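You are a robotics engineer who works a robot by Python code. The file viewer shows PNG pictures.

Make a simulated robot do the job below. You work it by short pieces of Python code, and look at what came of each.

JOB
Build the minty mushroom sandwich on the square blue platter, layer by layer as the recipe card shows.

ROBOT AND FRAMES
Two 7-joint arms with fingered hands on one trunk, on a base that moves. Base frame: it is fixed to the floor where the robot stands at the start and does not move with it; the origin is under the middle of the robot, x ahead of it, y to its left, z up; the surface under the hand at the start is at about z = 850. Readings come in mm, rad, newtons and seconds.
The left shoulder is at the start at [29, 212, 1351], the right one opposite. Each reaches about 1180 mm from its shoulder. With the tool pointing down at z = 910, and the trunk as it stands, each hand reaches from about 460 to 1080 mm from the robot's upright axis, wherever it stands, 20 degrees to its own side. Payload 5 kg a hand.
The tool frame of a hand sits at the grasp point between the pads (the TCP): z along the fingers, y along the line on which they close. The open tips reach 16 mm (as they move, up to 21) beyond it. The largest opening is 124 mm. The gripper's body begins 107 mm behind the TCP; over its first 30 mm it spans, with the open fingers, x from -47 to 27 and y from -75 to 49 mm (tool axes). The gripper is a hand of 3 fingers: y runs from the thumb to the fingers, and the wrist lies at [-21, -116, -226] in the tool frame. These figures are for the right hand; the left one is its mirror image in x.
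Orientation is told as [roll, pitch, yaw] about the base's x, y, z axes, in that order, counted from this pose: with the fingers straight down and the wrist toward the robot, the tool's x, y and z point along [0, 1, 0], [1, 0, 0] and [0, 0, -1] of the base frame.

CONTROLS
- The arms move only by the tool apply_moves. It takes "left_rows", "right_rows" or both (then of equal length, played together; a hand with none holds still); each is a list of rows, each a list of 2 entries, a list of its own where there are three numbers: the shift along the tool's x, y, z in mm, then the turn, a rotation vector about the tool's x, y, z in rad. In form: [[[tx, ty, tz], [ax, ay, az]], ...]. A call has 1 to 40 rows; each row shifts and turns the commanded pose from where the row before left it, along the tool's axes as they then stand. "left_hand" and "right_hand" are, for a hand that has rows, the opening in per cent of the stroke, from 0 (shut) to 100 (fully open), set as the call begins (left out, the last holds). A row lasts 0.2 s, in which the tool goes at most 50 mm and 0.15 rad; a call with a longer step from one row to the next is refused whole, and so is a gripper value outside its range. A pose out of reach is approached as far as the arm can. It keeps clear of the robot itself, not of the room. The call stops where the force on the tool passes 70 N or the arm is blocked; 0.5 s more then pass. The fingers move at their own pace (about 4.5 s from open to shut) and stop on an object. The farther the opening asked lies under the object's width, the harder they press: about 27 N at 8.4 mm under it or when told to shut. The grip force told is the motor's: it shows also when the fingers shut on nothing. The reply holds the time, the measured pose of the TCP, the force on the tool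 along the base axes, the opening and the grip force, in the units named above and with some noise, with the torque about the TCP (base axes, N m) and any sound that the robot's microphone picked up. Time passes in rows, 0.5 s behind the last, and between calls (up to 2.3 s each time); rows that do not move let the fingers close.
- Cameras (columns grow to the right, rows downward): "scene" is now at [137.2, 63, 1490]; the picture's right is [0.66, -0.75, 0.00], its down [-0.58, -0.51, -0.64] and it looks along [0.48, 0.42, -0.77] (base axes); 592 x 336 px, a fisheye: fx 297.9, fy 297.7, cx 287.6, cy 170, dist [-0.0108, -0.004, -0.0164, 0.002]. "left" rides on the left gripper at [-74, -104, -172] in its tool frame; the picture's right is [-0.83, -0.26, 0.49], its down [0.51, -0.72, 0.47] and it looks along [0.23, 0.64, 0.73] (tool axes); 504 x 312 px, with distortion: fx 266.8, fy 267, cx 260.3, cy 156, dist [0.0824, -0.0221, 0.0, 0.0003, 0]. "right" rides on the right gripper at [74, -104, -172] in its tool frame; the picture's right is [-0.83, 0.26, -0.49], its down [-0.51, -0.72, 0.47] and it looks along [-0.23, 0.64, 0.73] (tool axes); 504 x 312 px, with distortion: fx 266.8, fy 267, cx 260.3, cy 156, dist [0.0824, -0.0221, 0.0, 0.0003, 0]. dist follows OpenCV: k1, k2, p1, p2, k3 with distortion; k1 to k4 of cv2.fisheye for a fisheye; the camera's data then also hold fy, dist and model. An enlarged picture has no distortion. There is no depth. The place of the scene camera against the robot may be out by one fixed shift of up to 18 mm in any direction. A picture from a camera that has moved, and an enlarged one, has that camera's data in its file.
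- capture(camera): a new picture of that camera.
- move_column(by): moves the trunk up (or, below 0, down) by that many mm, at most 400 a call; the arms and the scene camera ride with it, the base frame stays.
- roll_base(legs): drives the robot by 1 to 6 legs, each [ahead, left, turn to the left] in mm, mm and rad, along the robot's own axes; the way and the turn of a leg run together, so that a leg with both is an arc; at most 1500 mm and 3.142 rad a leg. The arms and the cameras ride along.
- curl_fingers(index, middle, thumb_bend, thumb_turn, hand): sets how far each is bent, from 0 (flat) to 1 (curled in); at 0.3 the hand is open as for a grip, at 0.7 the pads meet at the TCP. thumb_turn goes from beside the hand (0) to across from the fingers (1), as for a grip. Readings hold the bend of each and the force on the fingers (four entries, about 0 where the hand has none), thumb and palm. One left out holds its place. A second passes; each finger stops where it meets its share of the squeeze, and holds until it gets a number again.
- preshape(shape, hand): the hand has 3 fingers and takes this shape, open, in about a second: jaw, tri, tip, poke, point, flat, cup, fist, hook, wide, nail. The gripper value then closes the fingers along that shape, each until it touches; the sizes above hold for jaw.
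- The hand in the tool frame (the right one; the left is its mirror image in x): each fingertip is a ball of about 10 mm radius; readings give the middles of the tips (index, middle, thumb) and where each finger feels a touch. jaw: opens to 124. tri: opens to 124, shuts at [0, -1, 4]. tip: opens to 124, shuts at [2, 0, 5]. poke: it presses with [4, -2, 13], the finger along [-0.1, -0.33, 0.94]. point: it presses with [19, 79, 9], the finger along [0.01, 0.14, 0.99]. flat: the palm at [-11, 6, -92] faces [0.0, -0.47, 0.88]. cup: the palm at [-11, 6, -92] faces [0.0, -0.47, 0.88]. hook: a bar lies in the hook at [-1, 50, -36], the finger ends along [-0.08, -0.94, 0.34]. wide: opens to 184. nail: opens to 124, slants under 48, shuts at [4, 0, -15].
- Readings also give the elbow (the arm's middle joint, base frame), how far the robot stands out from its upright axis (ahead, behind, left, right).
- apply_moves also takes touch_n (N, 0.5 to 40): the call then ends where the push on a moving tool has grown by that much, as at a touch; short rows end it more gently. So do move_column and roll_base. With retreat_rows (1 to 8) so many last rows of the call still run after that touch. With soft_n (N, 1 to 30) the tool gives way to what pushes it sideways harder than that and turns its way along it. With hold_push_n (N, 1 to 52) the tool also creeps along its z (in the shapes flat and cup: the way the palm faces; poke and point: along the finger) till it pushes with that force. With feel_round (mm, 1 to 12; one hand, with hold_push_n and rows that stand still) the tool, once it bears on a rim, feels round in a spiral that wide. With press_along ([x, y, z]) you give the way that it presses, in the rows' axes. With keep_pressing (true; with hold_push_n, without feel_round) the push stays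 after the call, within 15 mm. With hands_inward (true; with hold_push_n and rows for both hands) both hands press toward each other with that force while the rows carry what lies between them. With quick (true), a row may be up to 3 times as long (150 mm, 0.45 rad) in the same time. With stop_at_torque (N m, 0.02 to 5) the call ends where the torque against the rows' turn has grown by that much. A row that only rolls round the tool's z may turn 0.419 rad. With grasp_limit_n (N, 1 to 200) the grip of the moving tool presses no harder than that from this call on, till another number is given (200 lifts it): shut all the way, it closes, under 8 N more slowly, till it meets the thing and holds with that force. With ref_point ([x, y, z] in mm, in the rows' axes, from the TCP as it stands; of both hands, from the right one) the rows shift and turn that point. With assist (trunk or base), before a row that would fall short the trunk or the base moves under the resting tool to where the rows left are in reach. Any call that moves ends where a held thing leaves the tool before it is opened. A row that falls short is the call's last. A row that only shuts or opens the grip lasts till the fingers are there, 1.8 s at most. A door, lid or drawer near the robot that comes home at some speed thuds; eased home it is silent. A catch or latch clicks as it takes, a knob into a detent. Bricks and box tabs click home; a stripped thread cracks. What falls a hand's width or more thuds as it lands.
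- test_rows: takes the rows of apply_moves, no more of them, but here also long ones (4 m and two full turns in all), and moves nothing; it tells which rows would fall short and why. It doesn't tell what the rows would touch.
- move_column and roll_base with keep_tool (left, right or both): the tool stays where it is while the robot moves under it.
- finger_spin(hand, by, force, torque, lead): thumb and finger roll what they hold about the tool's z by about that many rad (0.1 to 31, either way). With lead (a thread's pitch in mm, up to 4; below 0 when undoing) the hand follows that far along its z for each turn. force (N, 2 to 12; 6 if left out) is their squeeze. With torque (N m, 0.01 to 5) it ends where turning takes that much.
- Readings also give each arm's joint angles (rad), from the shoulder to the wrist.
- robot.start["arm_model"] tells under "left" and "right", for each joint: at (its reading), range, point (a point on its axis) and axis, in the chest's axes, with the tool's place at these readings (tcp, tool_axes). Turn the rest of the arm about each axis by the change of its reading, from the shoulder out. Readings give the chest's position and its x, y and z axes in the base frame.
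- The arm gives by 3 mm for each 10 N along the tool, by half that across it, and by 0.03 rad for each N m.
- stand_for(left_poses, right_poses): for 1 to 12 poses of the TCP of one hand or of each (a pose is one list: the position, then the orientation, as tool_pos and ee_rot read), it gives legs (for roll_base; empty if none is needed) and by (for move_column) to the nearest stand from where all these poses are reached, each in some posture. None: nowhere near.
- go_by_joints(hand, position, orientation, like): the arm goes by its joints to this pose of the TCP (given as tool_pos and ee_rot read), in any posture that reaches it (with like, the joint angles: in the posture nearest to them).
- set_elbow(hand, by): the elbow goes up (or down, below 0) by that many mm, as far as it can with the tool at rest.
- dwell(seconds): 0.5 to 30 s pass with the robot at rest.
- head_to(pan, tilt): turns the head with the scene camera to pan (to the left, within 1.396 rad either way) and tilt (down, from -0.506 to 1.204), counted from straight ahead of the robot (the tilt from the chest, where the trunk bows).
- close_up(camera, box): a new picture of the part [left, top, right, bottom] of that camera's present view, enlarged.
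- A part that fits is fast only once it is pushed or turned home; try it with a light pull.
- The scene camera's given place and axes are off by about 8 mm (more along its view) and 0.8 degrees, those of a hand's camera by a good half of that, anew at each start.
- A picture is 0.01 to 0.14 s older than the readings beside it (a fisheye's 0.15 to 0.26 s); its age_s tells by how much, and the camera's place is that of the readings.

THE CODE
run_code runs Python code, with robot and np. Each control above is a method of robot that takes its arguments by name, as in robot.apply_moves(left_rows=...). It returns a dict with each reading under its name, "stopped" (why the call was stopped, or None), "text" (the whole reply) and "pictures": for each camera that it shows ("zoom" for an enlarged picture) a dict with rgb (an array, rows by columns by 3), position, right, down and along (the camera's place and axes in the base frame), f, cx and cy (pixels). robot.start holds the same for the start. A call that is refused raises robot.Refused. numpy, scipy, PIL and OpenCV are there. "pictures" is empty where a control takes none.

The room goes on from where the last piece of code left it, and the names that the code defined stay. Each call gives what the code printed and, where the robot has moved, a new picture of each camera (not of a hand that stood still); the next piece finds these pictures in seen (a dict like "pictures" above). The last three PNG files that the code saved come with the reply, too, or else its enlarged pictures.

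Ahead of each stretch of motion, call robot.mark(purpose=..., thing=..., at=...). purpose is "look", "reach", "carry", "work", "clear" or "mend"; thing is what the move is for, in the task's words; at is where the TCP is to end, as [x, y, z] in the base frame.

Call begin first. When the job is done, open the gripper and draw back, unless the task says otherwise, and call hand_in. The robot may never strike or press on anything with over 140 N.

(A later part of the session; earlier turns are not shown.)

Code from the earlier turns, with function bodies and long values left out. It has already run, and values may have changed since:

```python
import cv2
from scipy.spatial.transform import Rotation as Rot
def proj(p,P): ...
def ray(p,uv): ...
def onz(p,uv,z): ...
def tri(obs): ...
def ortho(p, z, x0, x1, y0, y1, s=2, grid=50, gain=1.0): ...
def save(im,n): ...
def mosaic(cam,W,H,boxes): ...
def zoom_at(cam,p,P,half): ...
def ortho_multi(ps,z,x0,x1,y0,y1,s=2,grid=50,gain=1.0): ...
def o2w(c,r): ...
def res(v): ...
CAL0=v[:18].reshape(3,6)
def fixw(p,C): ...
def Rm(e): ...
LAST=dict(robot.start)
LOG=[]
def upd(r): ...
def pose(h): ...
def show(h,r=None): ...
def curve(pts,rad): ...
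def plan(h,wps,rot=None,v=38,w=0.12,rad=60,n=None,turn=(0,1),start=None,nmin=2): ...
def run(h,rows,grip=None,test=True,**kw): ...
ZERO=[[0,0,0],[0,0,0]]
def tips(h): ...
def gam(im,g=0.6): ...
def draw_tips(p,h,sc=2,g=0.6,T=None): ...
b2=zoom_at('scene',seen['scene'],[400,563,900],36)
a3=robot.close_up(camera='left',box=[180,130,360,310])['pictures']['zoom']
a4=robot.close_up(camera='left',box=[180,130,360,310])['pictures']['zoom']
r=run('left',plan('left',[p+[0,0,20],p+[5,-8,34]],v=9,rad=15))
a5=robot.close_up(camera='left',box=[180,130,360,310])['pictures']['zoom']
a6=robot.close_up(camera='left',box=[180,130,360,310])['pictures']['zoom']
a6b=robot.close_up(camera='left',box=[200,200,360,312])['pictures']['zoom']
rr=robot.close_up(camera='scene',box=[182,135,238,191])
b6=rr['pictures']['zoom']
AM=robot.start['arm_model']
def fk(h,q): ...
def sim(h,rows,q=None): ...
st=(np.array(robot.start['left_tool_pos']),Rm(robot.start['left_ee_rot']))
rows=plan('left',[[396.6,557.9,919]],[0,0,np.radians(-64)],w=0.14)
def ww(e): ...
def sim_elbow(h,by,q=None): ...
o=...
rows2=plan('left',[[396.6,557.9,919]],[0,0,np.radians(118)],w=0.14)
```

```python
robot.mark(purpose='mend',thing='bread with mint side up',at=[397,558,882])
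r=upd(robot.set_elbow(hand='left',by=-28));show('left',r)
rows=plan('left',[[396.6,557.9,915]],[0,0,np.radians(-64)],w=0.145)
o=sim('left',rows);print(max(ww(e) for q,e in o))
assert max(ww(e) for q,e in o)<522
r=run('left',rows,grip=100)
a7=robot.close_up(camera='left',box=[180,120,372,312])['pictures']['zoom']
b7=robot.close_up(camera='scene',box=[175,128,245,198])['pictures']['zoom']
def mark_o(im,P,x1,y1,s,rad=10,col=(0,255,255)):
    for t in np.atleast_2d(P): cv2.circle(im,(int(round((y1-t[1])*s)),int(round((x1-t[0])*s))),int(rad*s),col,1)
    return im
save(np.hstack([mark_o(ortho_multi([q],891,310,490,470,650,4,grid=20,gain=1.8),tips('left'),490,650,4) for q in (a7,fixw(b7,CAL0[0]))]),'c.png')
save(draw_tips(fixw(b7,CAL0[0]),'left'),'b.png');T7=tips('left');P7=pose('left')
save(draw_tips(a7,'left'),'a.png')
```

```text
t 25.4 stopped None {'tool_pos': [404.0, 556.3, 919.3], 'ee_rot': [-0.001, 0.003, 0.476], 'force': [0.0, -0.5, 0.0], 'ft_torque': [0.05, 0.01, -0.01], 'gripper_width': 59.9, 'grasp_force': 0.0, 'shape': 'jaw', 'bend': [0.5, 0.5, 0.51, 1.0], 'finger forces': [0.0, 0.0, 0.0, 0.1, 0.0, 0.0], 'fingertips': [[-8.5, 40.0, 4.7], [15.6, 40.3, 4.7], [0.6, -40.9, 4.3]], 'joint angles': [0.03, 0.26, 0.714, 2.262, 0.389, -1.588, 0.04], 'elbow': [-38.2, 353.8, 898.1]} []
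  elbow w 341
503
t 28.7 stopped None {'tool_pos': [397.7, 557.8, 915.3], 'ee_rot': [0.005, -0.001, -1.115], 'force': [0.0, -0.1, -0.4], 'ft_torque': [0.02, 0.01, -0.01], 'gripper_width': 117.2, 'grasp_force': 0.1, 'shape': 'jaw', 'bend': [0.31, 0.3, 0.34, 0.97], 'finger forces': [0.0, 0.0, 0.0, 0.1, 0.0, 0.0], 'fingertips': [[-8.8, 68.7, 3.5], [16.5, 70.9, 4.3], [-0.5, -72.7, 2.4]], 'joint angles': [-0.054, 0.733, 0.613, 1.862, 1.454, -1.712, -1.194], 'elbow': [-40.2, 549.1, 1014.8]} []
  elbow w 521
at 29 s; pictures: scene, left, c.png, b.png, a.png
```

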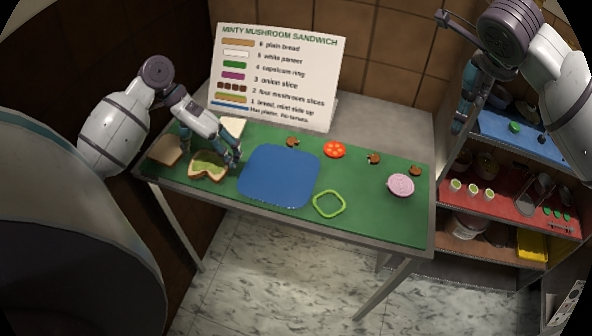

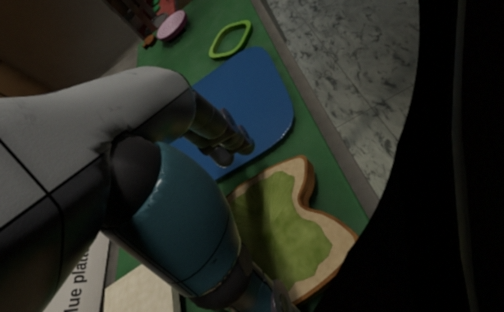

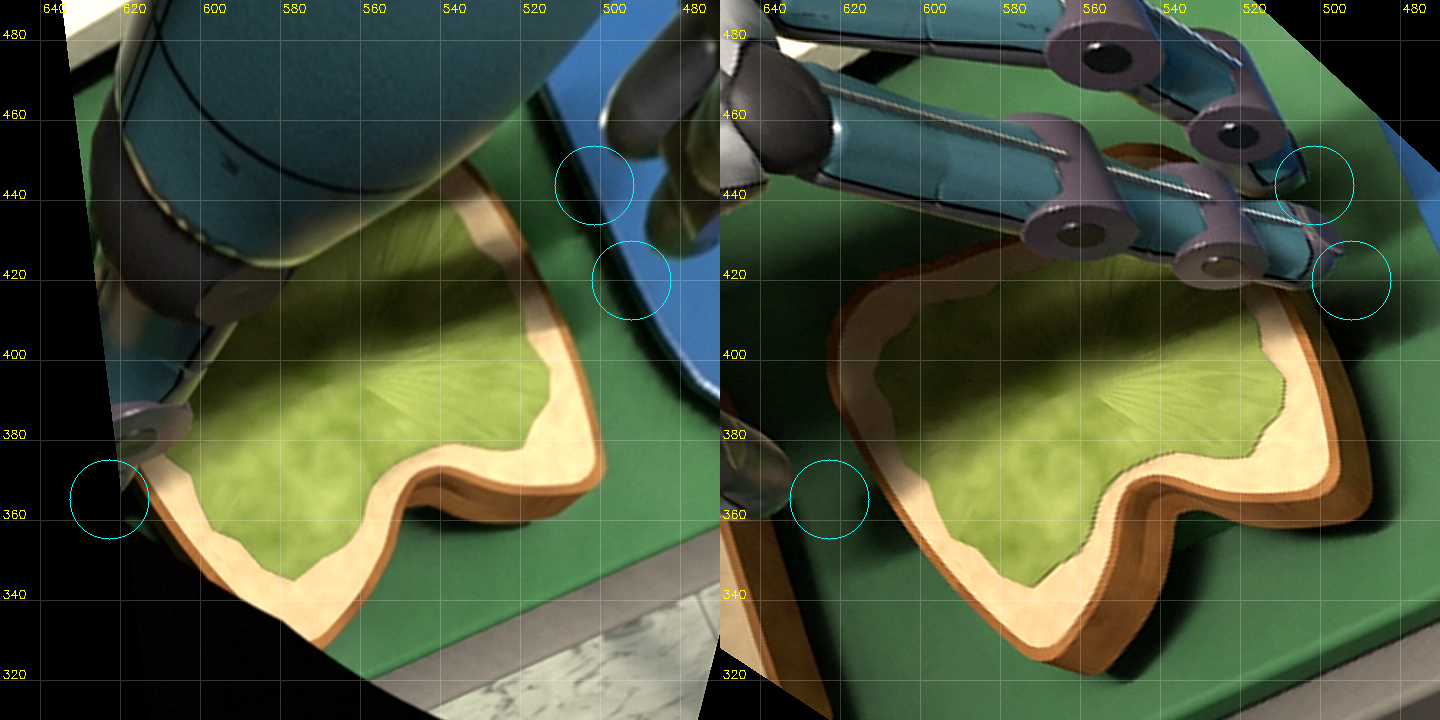

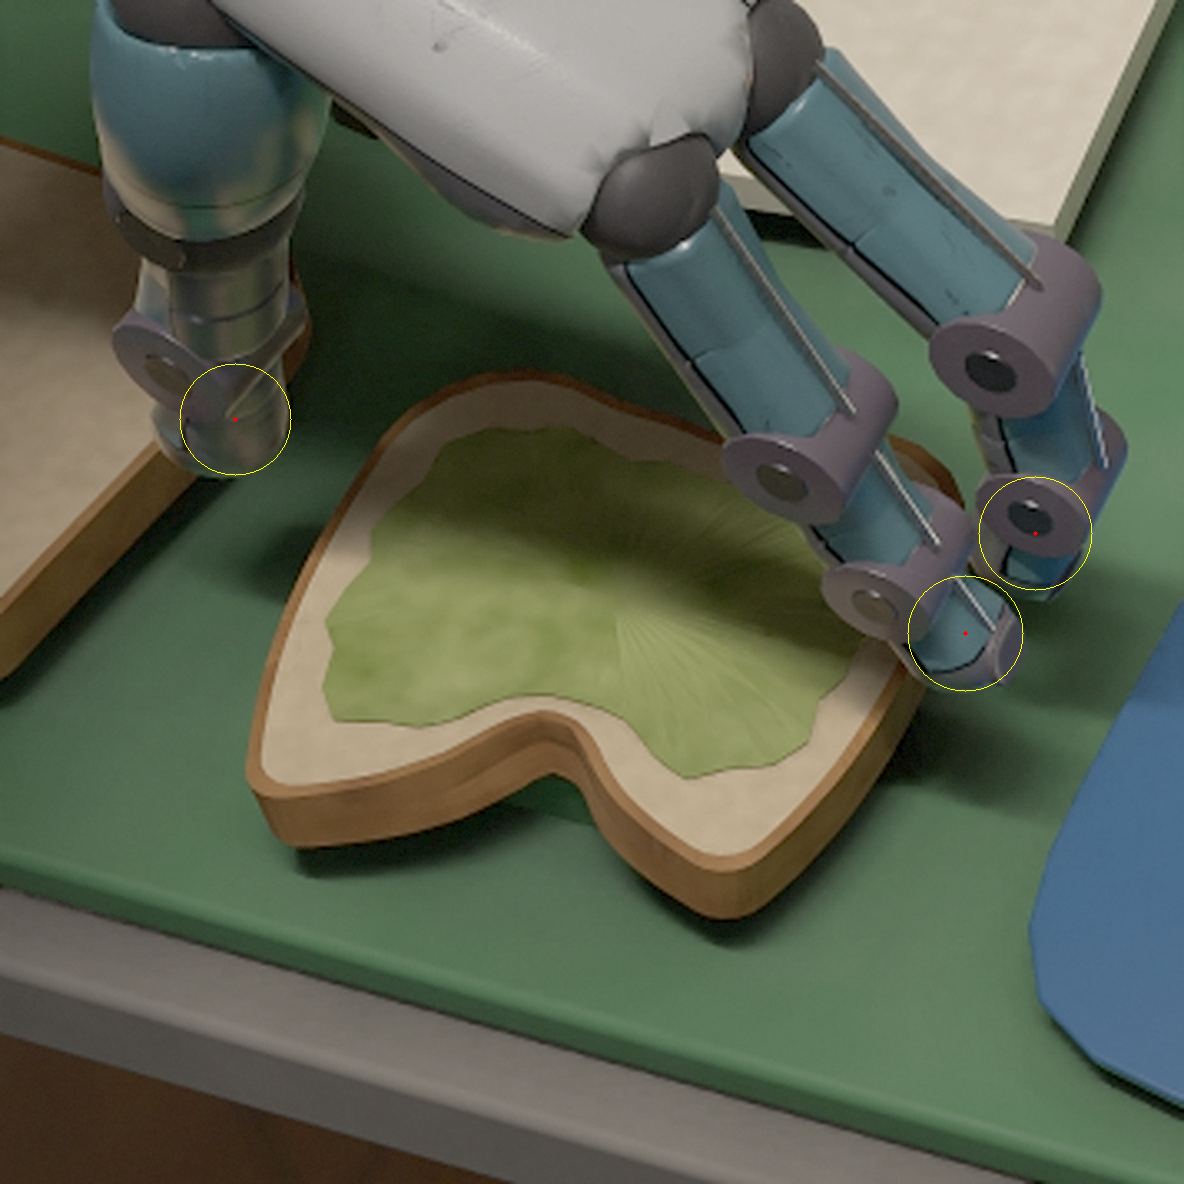

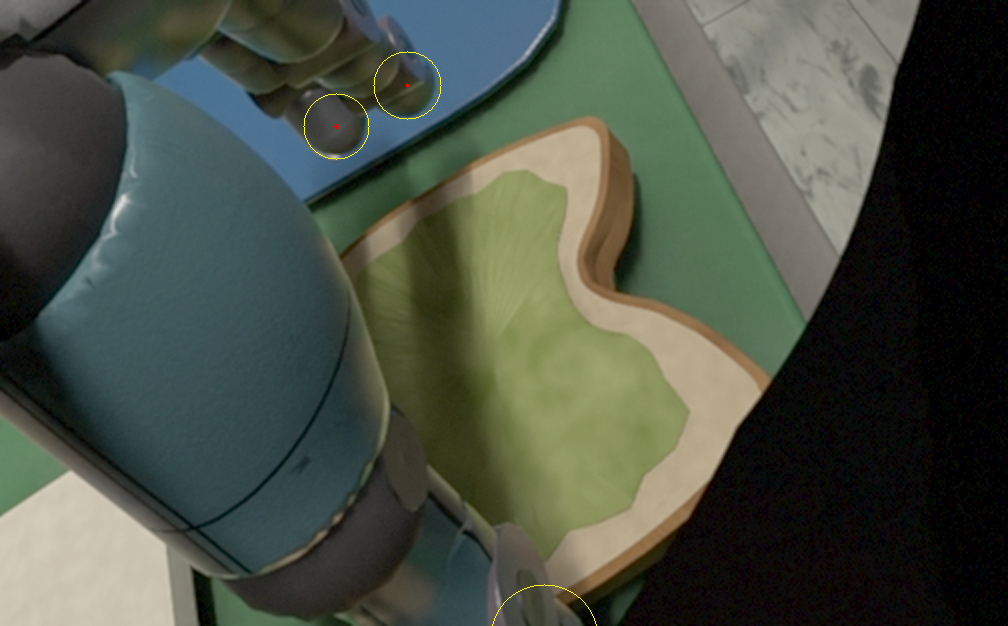

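```python
rows=plan('left',[[393,558.2,902],[393,558.2,874]],[0,0,np.radians(-64)],v=4.5,rad=8)
r=run('left',rows,grip=100,touch_n=1.5)
print(r['text'][:200])
b8=robot.close_up(camera='scene',box=[175,128,245,198])['pictures']['zoom']
save(draw_tips(fixw(b8,CAL0[0]),'left',sc=1.6),'b.png')
```

```text
t 33.8 stopped stopped in row 12 (left hand): the force on the tool changed by as much as was asked; the commanded pose now lies on the row's line, as far along as the tool got {'tool_pos': [392.1, 557.6, 877.2], 'ee_rot': [0.001, -0.002, -1.116], 'force': [-0.6, 1.0, 1.4], 'ft_torque': [-0.03, -0.02, -0.01], 'gripper_width': 117.2, 'grasp_force': 0.1, 'shape': 'jaw', 'bend': [0.31, 0.3, 0.34, 0.97], 'finger forces': [0.0, 0.5, 0.0, 0.1, 0.0, 0.0], 'fingertips': [[-8.8, 68.7, 3.5], [14.8, 71.7, 5.2], [-0.5, -72.7, 2.4]], 'touch': [None, [9.8, 74.8, 15.8], None], 'joint angles': [-0.075, 0.703, 0.59, 1.829, 1.422, -1.674, -1.25], 'elbow': [-51.2, 536.1, 1008.7]} []
  elbow w 513
t: 33.8
left_tool_pos: [392.1, 557.6, 877.2]
left_ee_rot: [0.001, -0.002, -1.116]
left_force: [-0.6, 1.0, 1.4]
left_ft_torque: [-0.03, -0.02, -0.01]
left_gripper_width: 117.2
left_grasp_force: 0.1
lef
at 34 s; pictures: scene, left, b.png
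```

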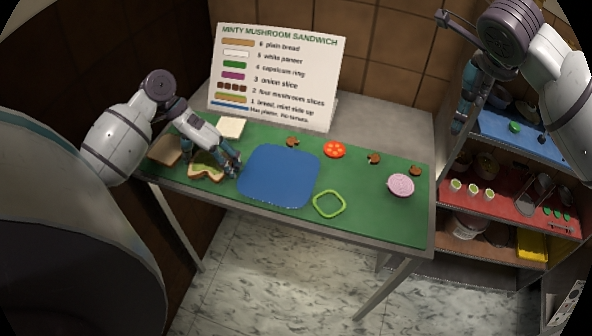

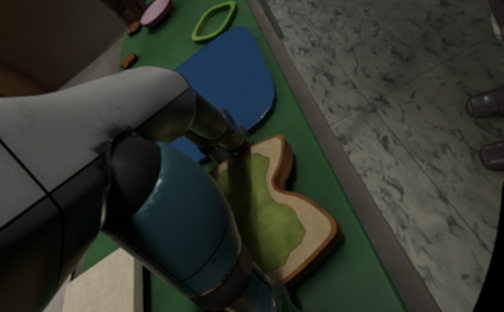

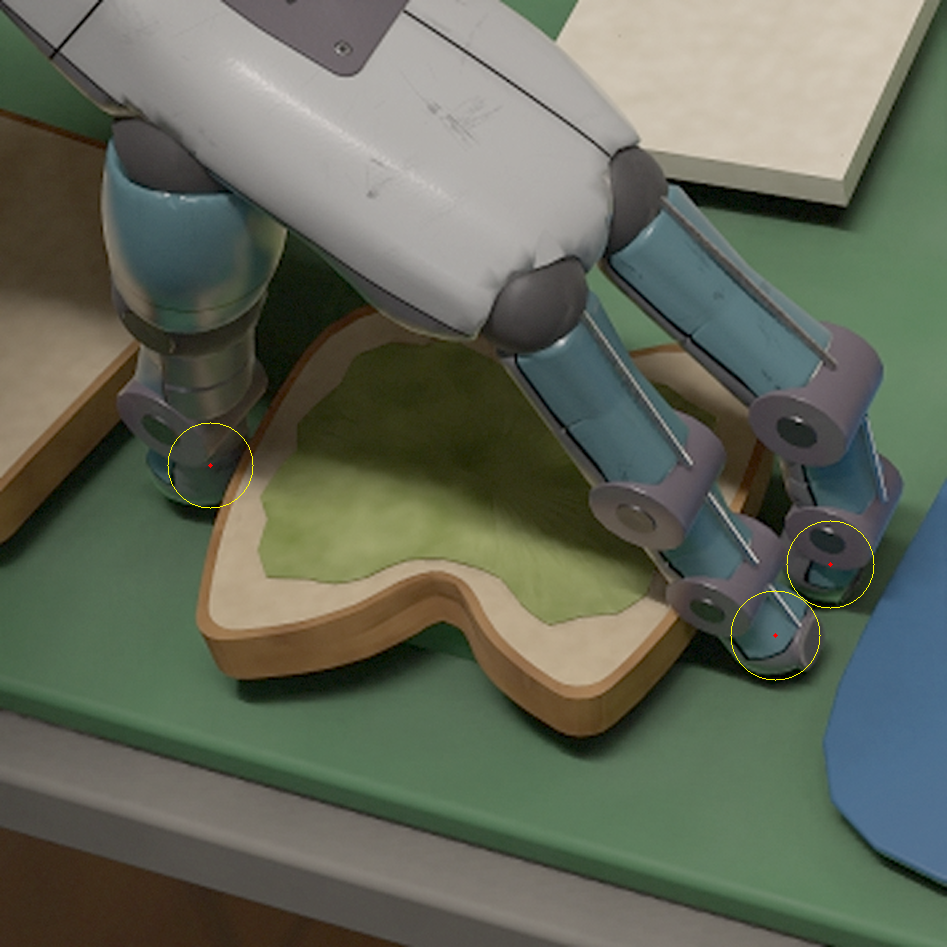

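```python
p,_=pose('left')
r=run('left',[[[0,0,-4.3],[0,0,0]],ZERO,ZERO,ZERO],grip=81,grasp_limit_n=3,test=False)
b9=robot.close_up(camera='scene',box=[175,128,245,198])['pictures']['zoom']
a9=robot.close_up(camera='left',box=[180,120,372,312])['pictures']['zoom']
save(draw_tips(fixw(b9,CAL0[0]),'left',sc=1.6),'b.png');save(draw_tips(a9,'left'),'a.png')
```

```text
t 36.9 stopped None {'tool_pos': [392.5, 557.2, 882.7], 'ee_rot': [0.001, 0.0, -1.116], 'force': [0.4, -0.2, -0.1], 'mean force': [-0.28, 0.08, -0.2], 'ft_torque': [-0.03, 0.0, 0.01], 'gripper_width': 105.6, 'grasp_force': 3.3, 'shape': 'jaw', 'bend': [0.34, 0.37, 0.38, 0.98], 'finger forces': [0.0, 0.0, 0.0, 0.1, 0.0, 0.0], 'fingertips': [[-7.8, 63.1, 6.9], [16.2, 61.8, 5.3], [-0.4, -58.2, 4.2]], 'joint angles': [-0.075, 0.709, 0.593, 1.836, 1.426, -1.677, -1.243], 'elbow': [-51.9, 535.1, 1008.5]} []
  elbow w 513
at 37 s; pictures: scene, left, b.png, a.png
```

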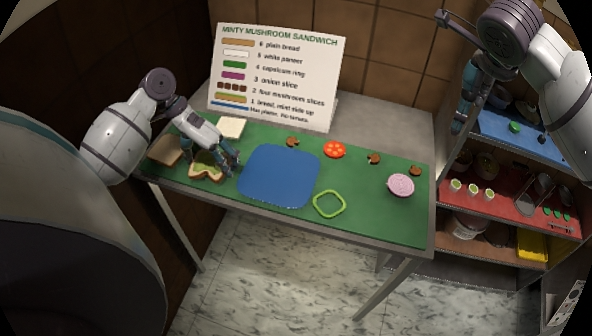

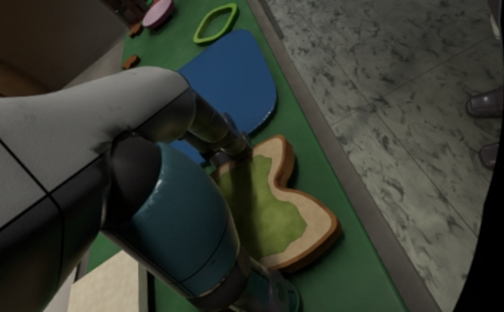

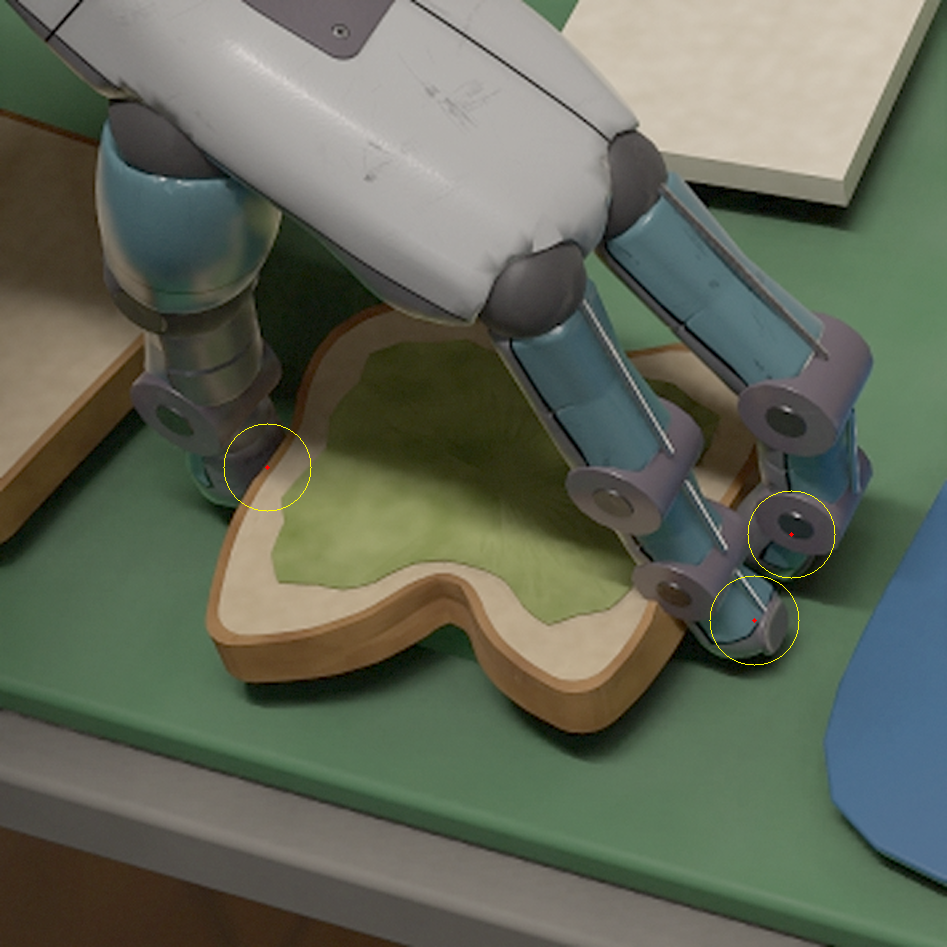

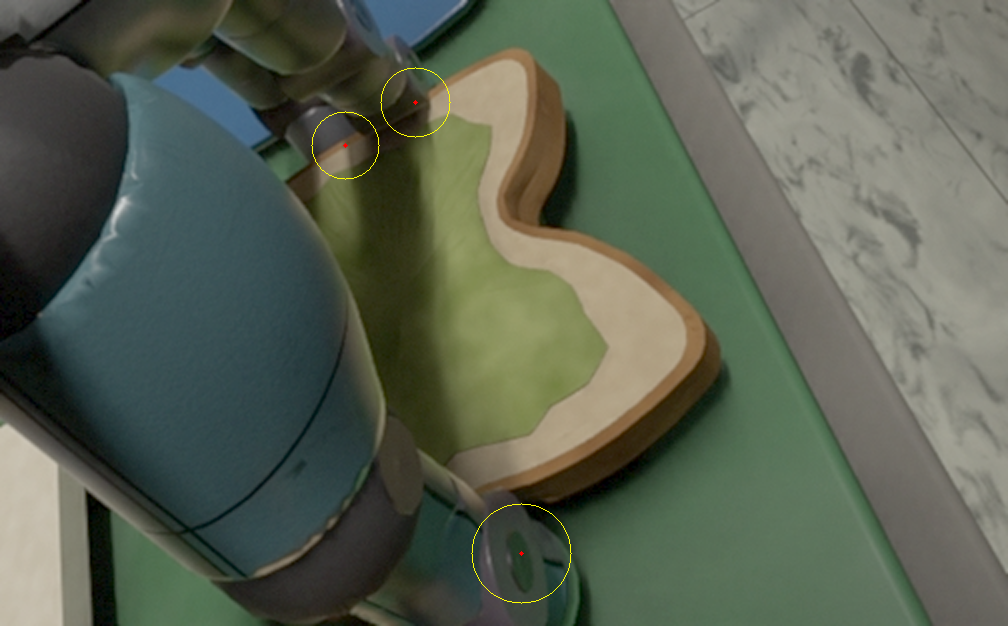

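```python
robot.mark(purpose='carry',thing='bread with mint side up',at=[503,405,884])
p,_=pose('left')
r=run('left',plan('left',[p+[0,0,27]],v=7))
b9=robot.close_up(camera='scene',box=[175,120,245,190])['pictures']['zoom']
save(draw_tips(fixw(b9,CAL0[0]),'left',sc=1.6),'b.png')
```

```text
t 38.4 stopped stopped in row 6 (left hand): the held thing left the tool; the commanded pose is now the measured one {'tool_pos': [393.6, 557.0, 909.2], 'ee_rot': [-0.005, -0.001, -1.116], 'force': [-0.1, -0.4, 1.6], 'ft_torque': [-0.02, -0.01, -0.01], 'gripper_width': 104.6, 'grasp_force': 0.0, 'shape': 'jaw', 'bend': [0.33, 0.37, 0.38, 0.98], 'finger forces': [0.0, 0.1, 0.0, 0.1, 0.0, 0.0], 'fingertips': [[-7.8, 63.1, 6.9], [14.6, 61.8, 4.7], [-0.4, -58.2, 4.2]], 'joint angles': [-0.068, 0.733, 0.614, 1.861, 1.457, -1.707, -1.199], 'elbow': [-45.7, 548.5, 1013.9]} []
  elbow w 523
at 38 s; pictures: scene, left, b.png
```

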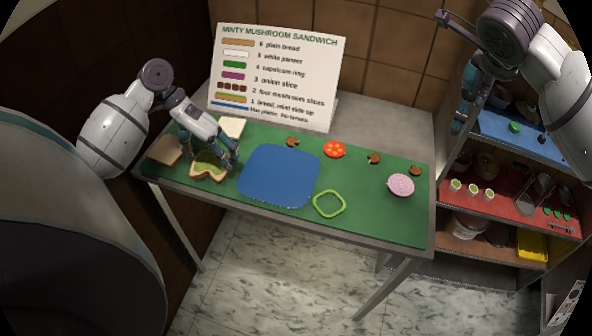

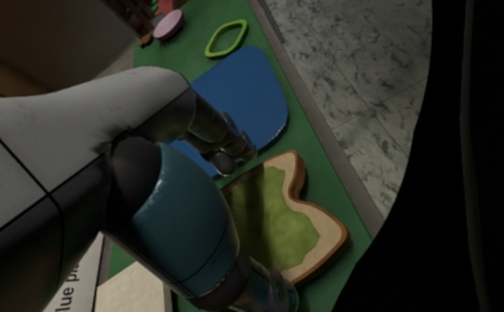

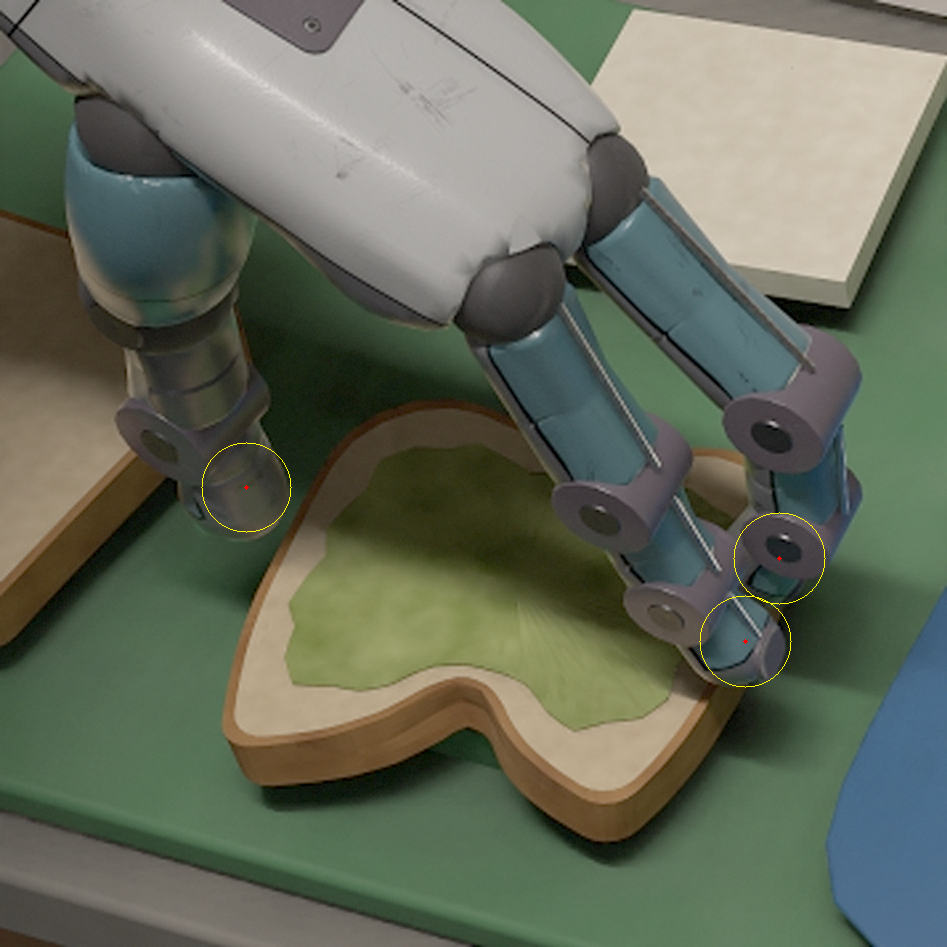

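```python
b10=robot.close_up(camera='scene',box=[175,128,245,198])['pictures']['zoom']
a10=robot.close_up(camera='left',box=[180,120,372,312])['pictures']['zoom']
save(np.hstack([ortho_multi([q],891,310,470,480,630,3.2,grid=20,gain=2.2) for q in (a7,a9,a10)]),'c.png')
save(np.hstack([ortho_multi([fixw(q,CAL0[0])],891,310,470,480,640,4,grid=20,gain=1.8) for q in (b7,b10)]),'d.png')
f=robot.capture(camera='left')['pictures']['left']
save(cv2.resize(gam(f['rgb'],0.5),None,fx=2.5,fy=2.5,interpolation=cv2.INTER_CUBIC),'e.png')
print(LOG[-1]['text']);print(LOG[-2]['text'][:900])
```

```text
t: 38.4
left_tool_pos: [393.6, 557.0, 909.2]
left_ee_rot: [-0.005, -0.001, -1.116]
left_force: [-0.1, -0.4, 1.6]
left_ft_torque: [-0.02, -0.01, -0.01]
left_gripper_width: 104.6
left_grasp_force: 0.0
left_shape: jaw
left_bend: [0.33, 0.37, 0.38, 0.98]
left_finger forces: [0.0, 0.1, 0.0, 0.1, 0.0, 0.0]
left_fingertips: [[-7.8, 63.1, 6.9], [14.6, 61.8, 4.7], [-0.4, -58.2, 4.2]]
left_joint angles: [-0.068, 0.733, 0.614, 1.861, 1.457, -1.707, -1.199]
left_elbow: [-45.7, 548.5, 1013.9]
right_tool_pos: [690.2, 77.2, 1169.8]
right_ee_rot: [0.001, 0.001, 0.001]
right_force: [0.7, 0.1, 0.0]
right_ft_torque: [0.05, 0.0, -0.01]
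right_gripper_width: 123.8
right_grasp_force: 0.0
right_shape: jaw
right_bend: [0.3, 0.3, 0.3, 0.97]
right_finger forces: [0.0, 0.1, 0.0, 0.0, 0.0, 0.0]
right_fingertips: [[8.6, 70.6, 4.0], [-16.0, 71.3, 4.2], [-0.3, -72.2, 2.4]]
right_joint angles: [1.66, 0.398, -1.307, 1.859, 0.855, -1.677, 1.321]
right_elbow: [480.8, -367.2, 1296.6]
left joints allow a turn about the tool's z of: [2.269, -5.934]
trunk travel left (down, up): [-534.0, 29.0]
robot x, y, heading: [-2.8, -2.6, 0.002]
stands out: [785.0, 260.0, 754.0, 444.0]
chest position: [9.6, -0.2, 1356.3]
chest axes: [[0.9725, 0.0, -0.2328], [0.0, 1.0, 0.0], [0.2328, 0.0, 0.9725]]
head pan, tilt: [0.726, 0.88]
stopped in row 6 (left hand): the held thing left the tool; the commanded pose is now the measured one
t: 36.9
left_tool_pos: [392.5, 557.2, 882.7]
left_ee_rot: [0.001, 0.0, -1.116]
left_force: [0.4, -0.2, -0.1]
left_mean force: [-0.28, 0.08, -0.2]
left_ft_torque: [-0.03, 0.0, 0.01]
left_gripper_width: 105.6
left_grasp_force: 3.3
left_shape: jaw
left_bend: [0.34, 0.37, 0.38, 0.98]
left_finger forces: [0.0, 0.0, 0.0, 0.1, 0.0, 0.0]
left_fingertips: [[-7.8, 63.1, 6.9], [16.2, 61.8, 5.3], [-0.4, -58.2, 4.2]]
left_joint angles: [-0.075, 0.709, 0.593, 1.836, 1.426, -1.677, -1.243]
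left_elbow: [-51.9, 535.1, 1008.5]
right_tool_pos: [690.3, 77.2, 1169.8]
right_ee_rot: [0.001, 0.001, 0.001]
right_force: [-0.6, 0.2, 0.4]
right_mean force: [0.02, 0.16, -0.09]
right_ft_torque: [0.03, -0.03, 0.0]
right_gripper_width: 123.8
right_grasp_force: 0.1
right_shape: jaw
right_bend: [0.3, 0.3, 0.3, 0.97]
right_finger forces: [0.1, 0.0, 0.1, 0.0, 0.0, 0.0]
right_fingertips: [[8.6, 70.6, 4.0], [-16.0, 71.3, 4.2
at 38 s; pictures: c.png, d.png, e.png
```

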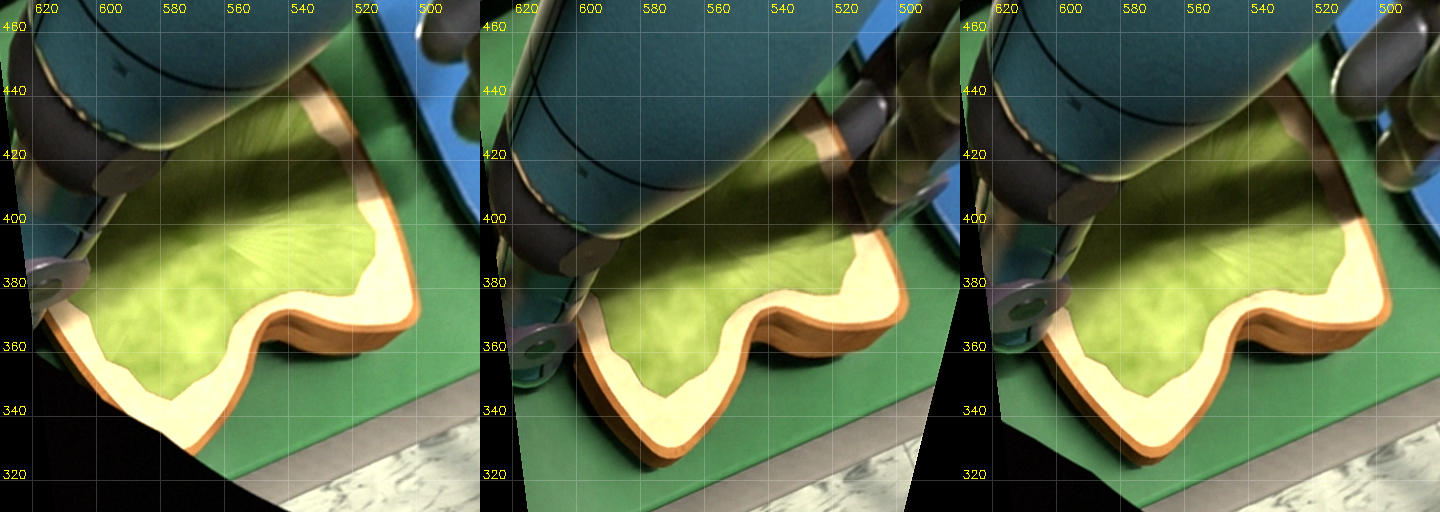

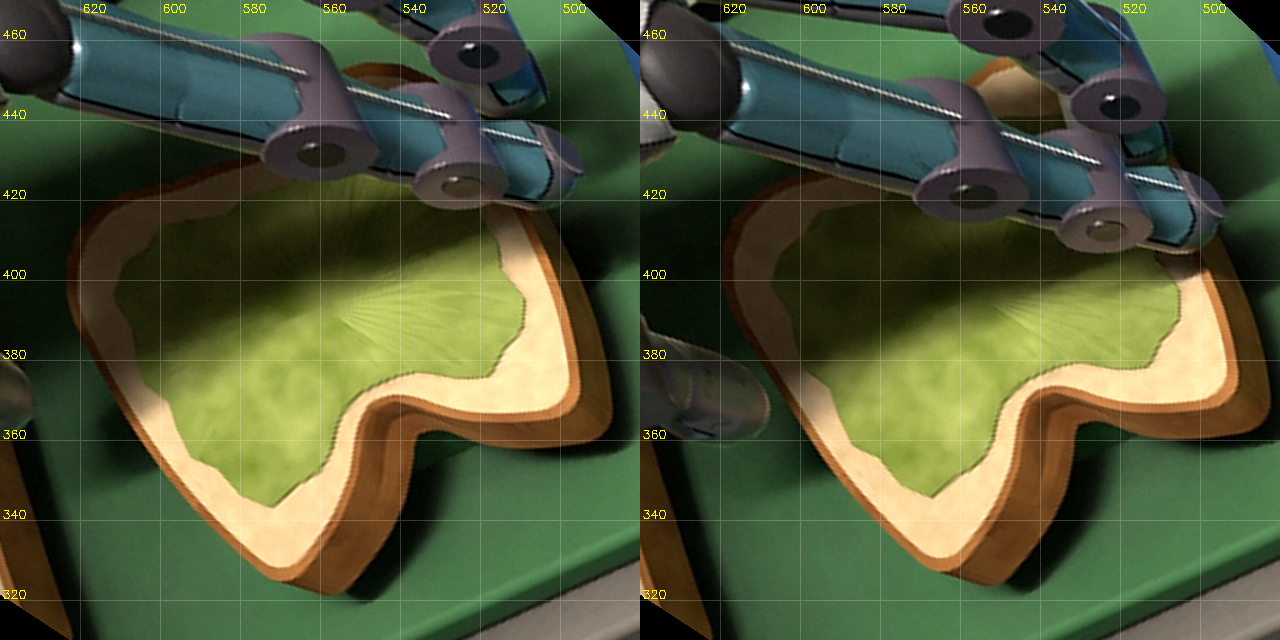

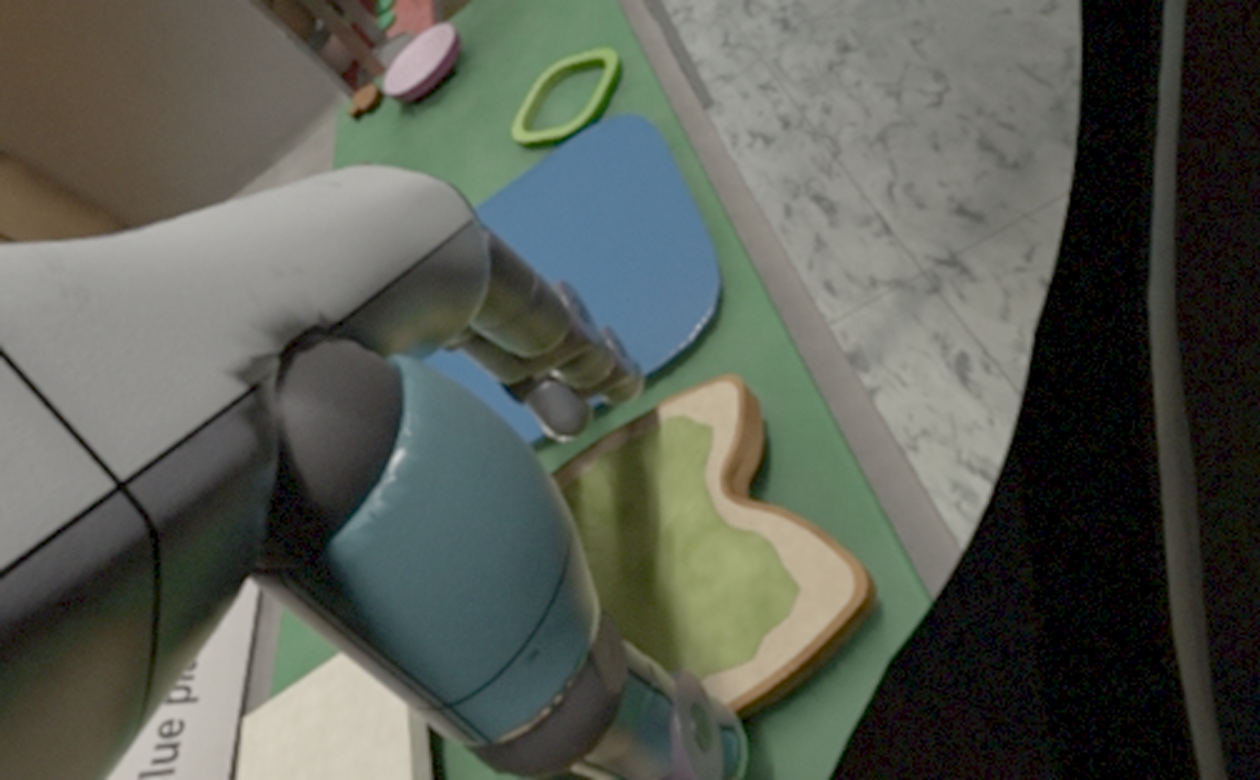

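```python
def on_toolx(p,uv,PR,x):
    o,R=PR;d=R.T@ray(p,uv)[0];c=R.T@(p['position']-o);return c+d*(x-c[0])/d[0]
q=fixw(b7,CAL0[0])
for n,uv,x in [('iMCP',(657,198),-9),('iPIP',(783,490),-21),('iDIP',(873,603),-20),('itip',(955,632),-9),('mPIP',(990,372),4),('mDIP',(1031,517),5),('tIP',(165,378),-13),('ttip',(222,415),0)]:
    print('124',n,on_toolx(q,np.array(uv)/2,P7,x).round(1))
q=fixw(b9,CAL0[0]);PR=pose('left')
for n,uv,x in [('iPIP',(600,520),-21),('iDIP',(665,620),-20),('itip',(735,640),-8),('mPIP',(771,436),4),('mDIP',(783,547),5),('tIP',(157,445),-13),('ttip',(236,490),0)]:
    print('100',n,on_toolx(q,np.array(uv)/1.6,PR,x).round(1))
a11=robot.close_up(camera='left',box=[260,140,360,240])['pictures']['zoom']
a12=robot.close_up(camera='left',box=[130,0,260,70])['pictures']['zoom']
b11=robot.close_up(camera='scene',box=[186,152,226,192])['pictures']['zoom']
for n,q in(('a',a11),('b',a12),('c',b11)): save(draw_tips(q,'left',sc=2,g=0.5,T=[]),n+'.png')
```

```text
124 iMCP [ -9.   30.  -87.2]
124 iPIP [-21.   48.1 -38.5]
124 iDIP [-20.   59.4 -13.4]
124 itip [-9.  66.9  3.6]
124 mPIP [  4.   75.  -49.1]
124 mDIP [  5.   77.2 -13.9]
124 tIP [-13.  -72.6 -20.3]
124 ttip [  0.  -75.7   2.8]
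100 iPIP [-21.   43.6 -38.7]
100 iDIP [-20.   52.7  -9.8]
100 itip [-8.  60.8  7.1]
100 mPIP [  4.   71.4 -46.8]
100 mDIP [  5.   68.8 -11.3]
100 tIP [-13.  -66.1 -19.2]
100 ttip [  0.  -61.4   6.6]
at 38 s; pictures: a.png, b.png, c.png
```

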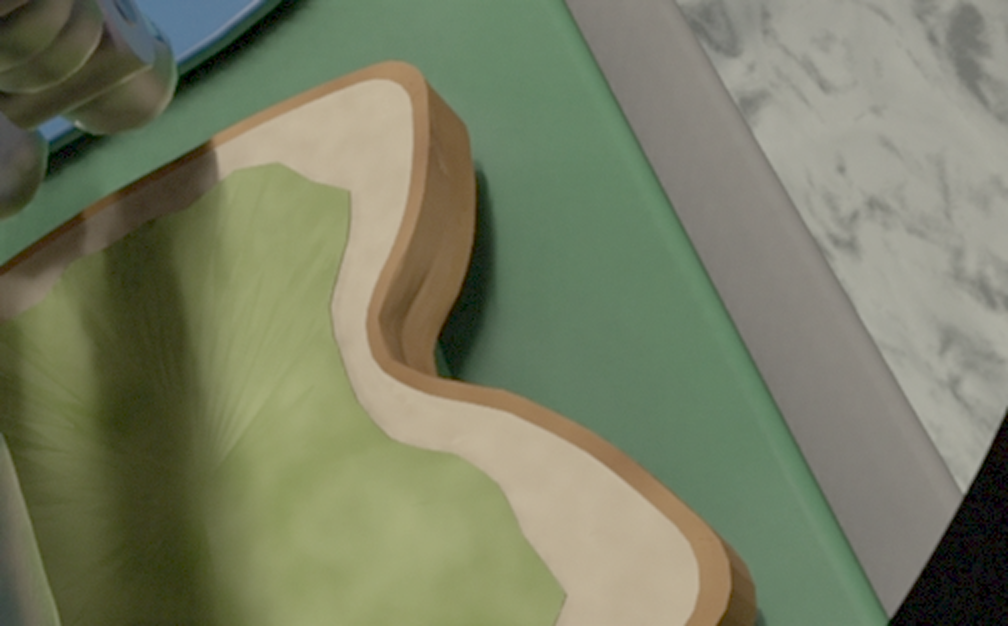

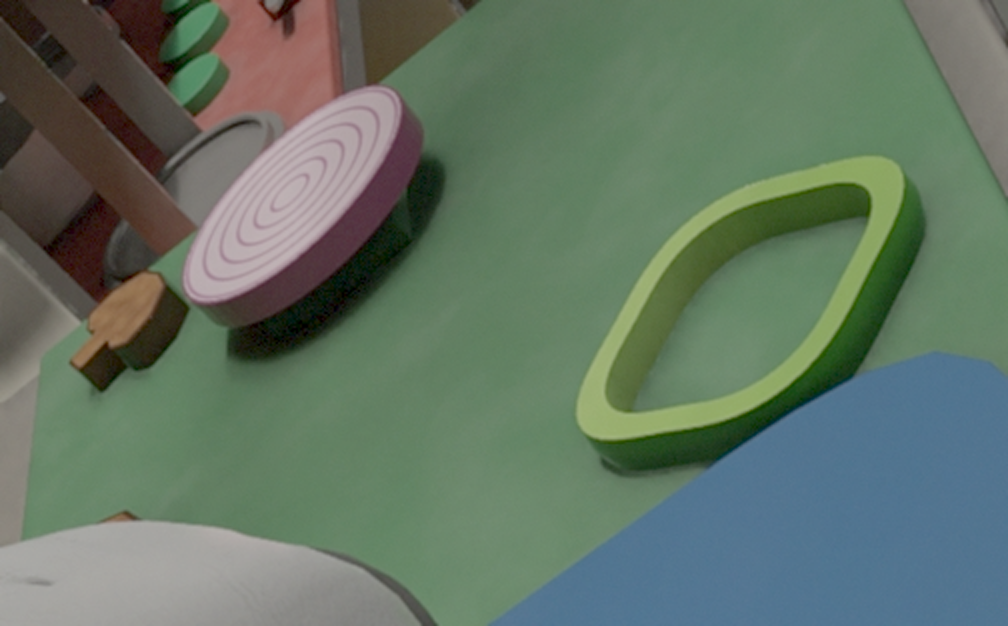

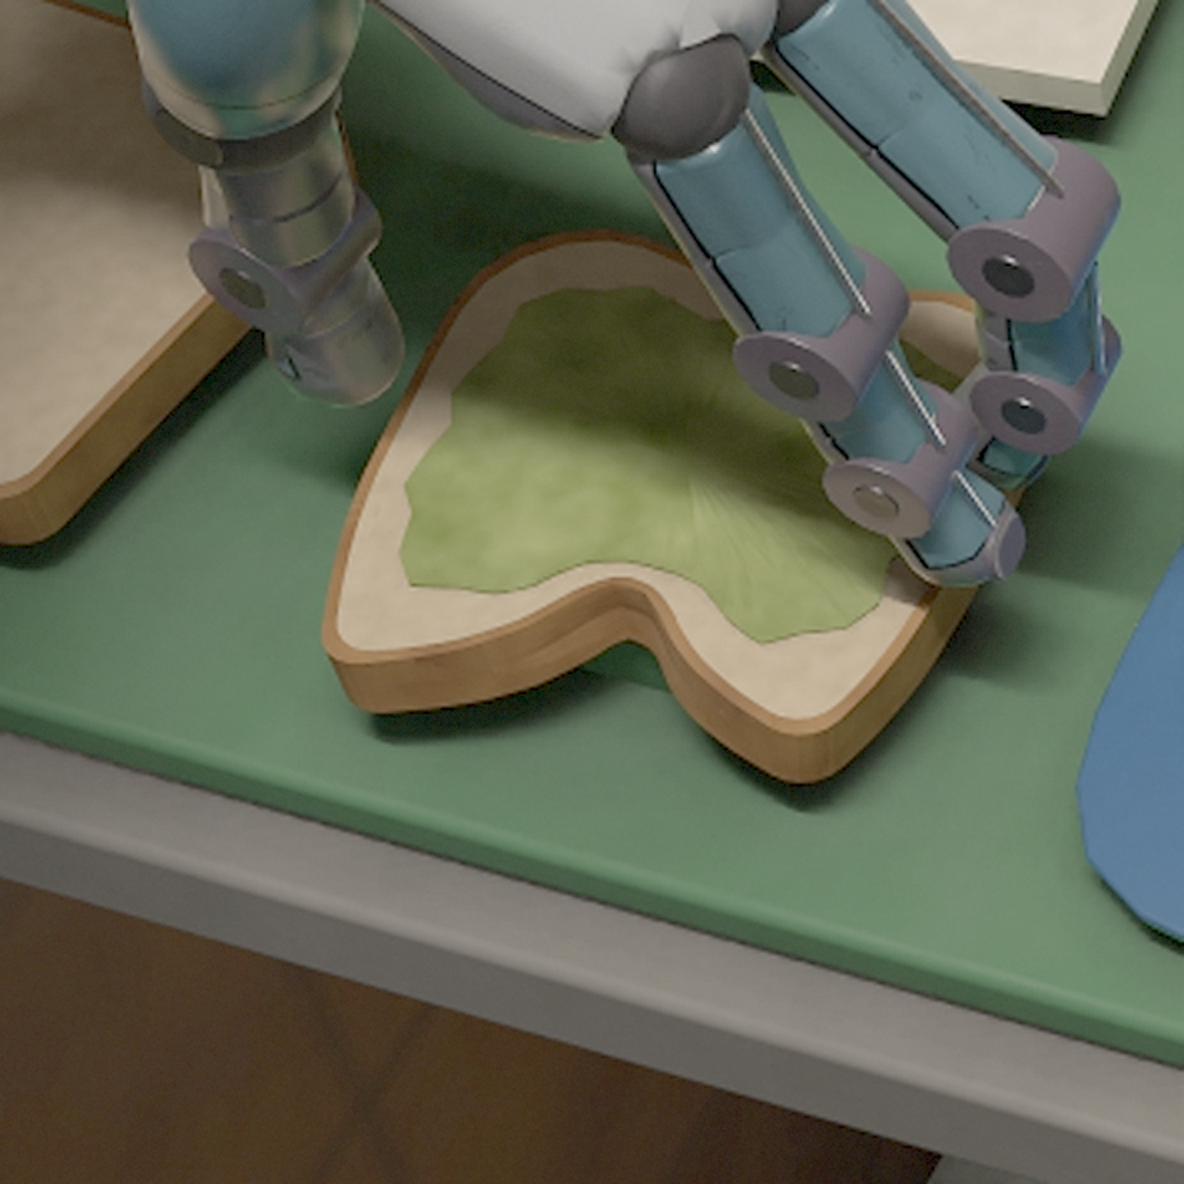

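```python
robot.mark(purpose='mend',thing='bread with mint side up',at=[385,552,879])
rows=plan('left',[[384.9,552.4,906],[384.9,552.4,879]],[0,0,np.radians(-66)],v=7,rad=6)
r=run('left',rows,grip=100,grasp_limit_n=4.5)
r=upd(robot.curl_fingers(index=0.325,middle=0.39,thumb_bend=0.40,hand='left'));show('left',r)
b12=robot.close_up(camera='scene',box=[175,128,245,198])['pictures']['zoom']
a13=robot.close_up(camera='left',box=[180,120,372,312])['pictures']['zoom']
save(draw_tips(fixw(b12,CAL0[0]),'left',sc=1.6),'b.png');save(draw_tips(a13,'left'),'a.png')
```

```text
t 40.4 stopped None {'tool_pos': [383.8, 552.6, 878.7], 'ee_rot': [0.003, 0.002, -1.151], 'force': [0.7, 0.1, -0.2], 'ft_torque': [0.01, 0.02, -0.02], 'gripper_width': 117.9, 'grasp_force': 0.1, 'shape': 'jaw', 'bend': [0.32, 0.3, 0.33, 0.97], 'finger forces': [0.1, 0.0, 0.0, 0.1, 0.1, 0.0], 'fingertips': [[-8.3, 66.1, 4.8], [14.6, 72.5, 4.9], [-0.3, -72.5, 1.6]], 'joint angles': [-0.094, 0.707, 0.593, 1.847, 1.436, -1.681, -1.271], 'elbow': [-58.7, 537.7, 1010.2]} []
  elbow w 518
t 41.6 stopped None {'tool_pos': [384.0, 552.5, 879.5], 'ee_rot': [0.003, -0.002, -1.152], 'force': [0.2, -1.7, 1.0], 'mean force': [0.13, -0.52, 1.0], 'ft_torque': [-0.09, -0.09, -0.07], 'gripper_width': 127.0, 'grasp_force': 0.5, 'shape': 'fingers', 'bend': [0.32, 0.33, 0.33, 0.97], 'finger forces': [0.1, 1.1, 0.1, 0.0, 0.0, 0.1], 'fingertips': [[-7.7, 67.3, 5.1], [15.7, 65.9, 6.0], [-1.3, -74.8, 0.7]], 'touch': [None, [10.1, 68.8, 17.1], None], 'joint angles': [-0.094, 0.707, 0.595, 1.845, 1.438, -1.682, -1.272], 'elbow': [-58.7, 537.7, 1010.2]} []
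  elbow w 518
at 42 s; pictures: scene, left, b.png, a.png
```

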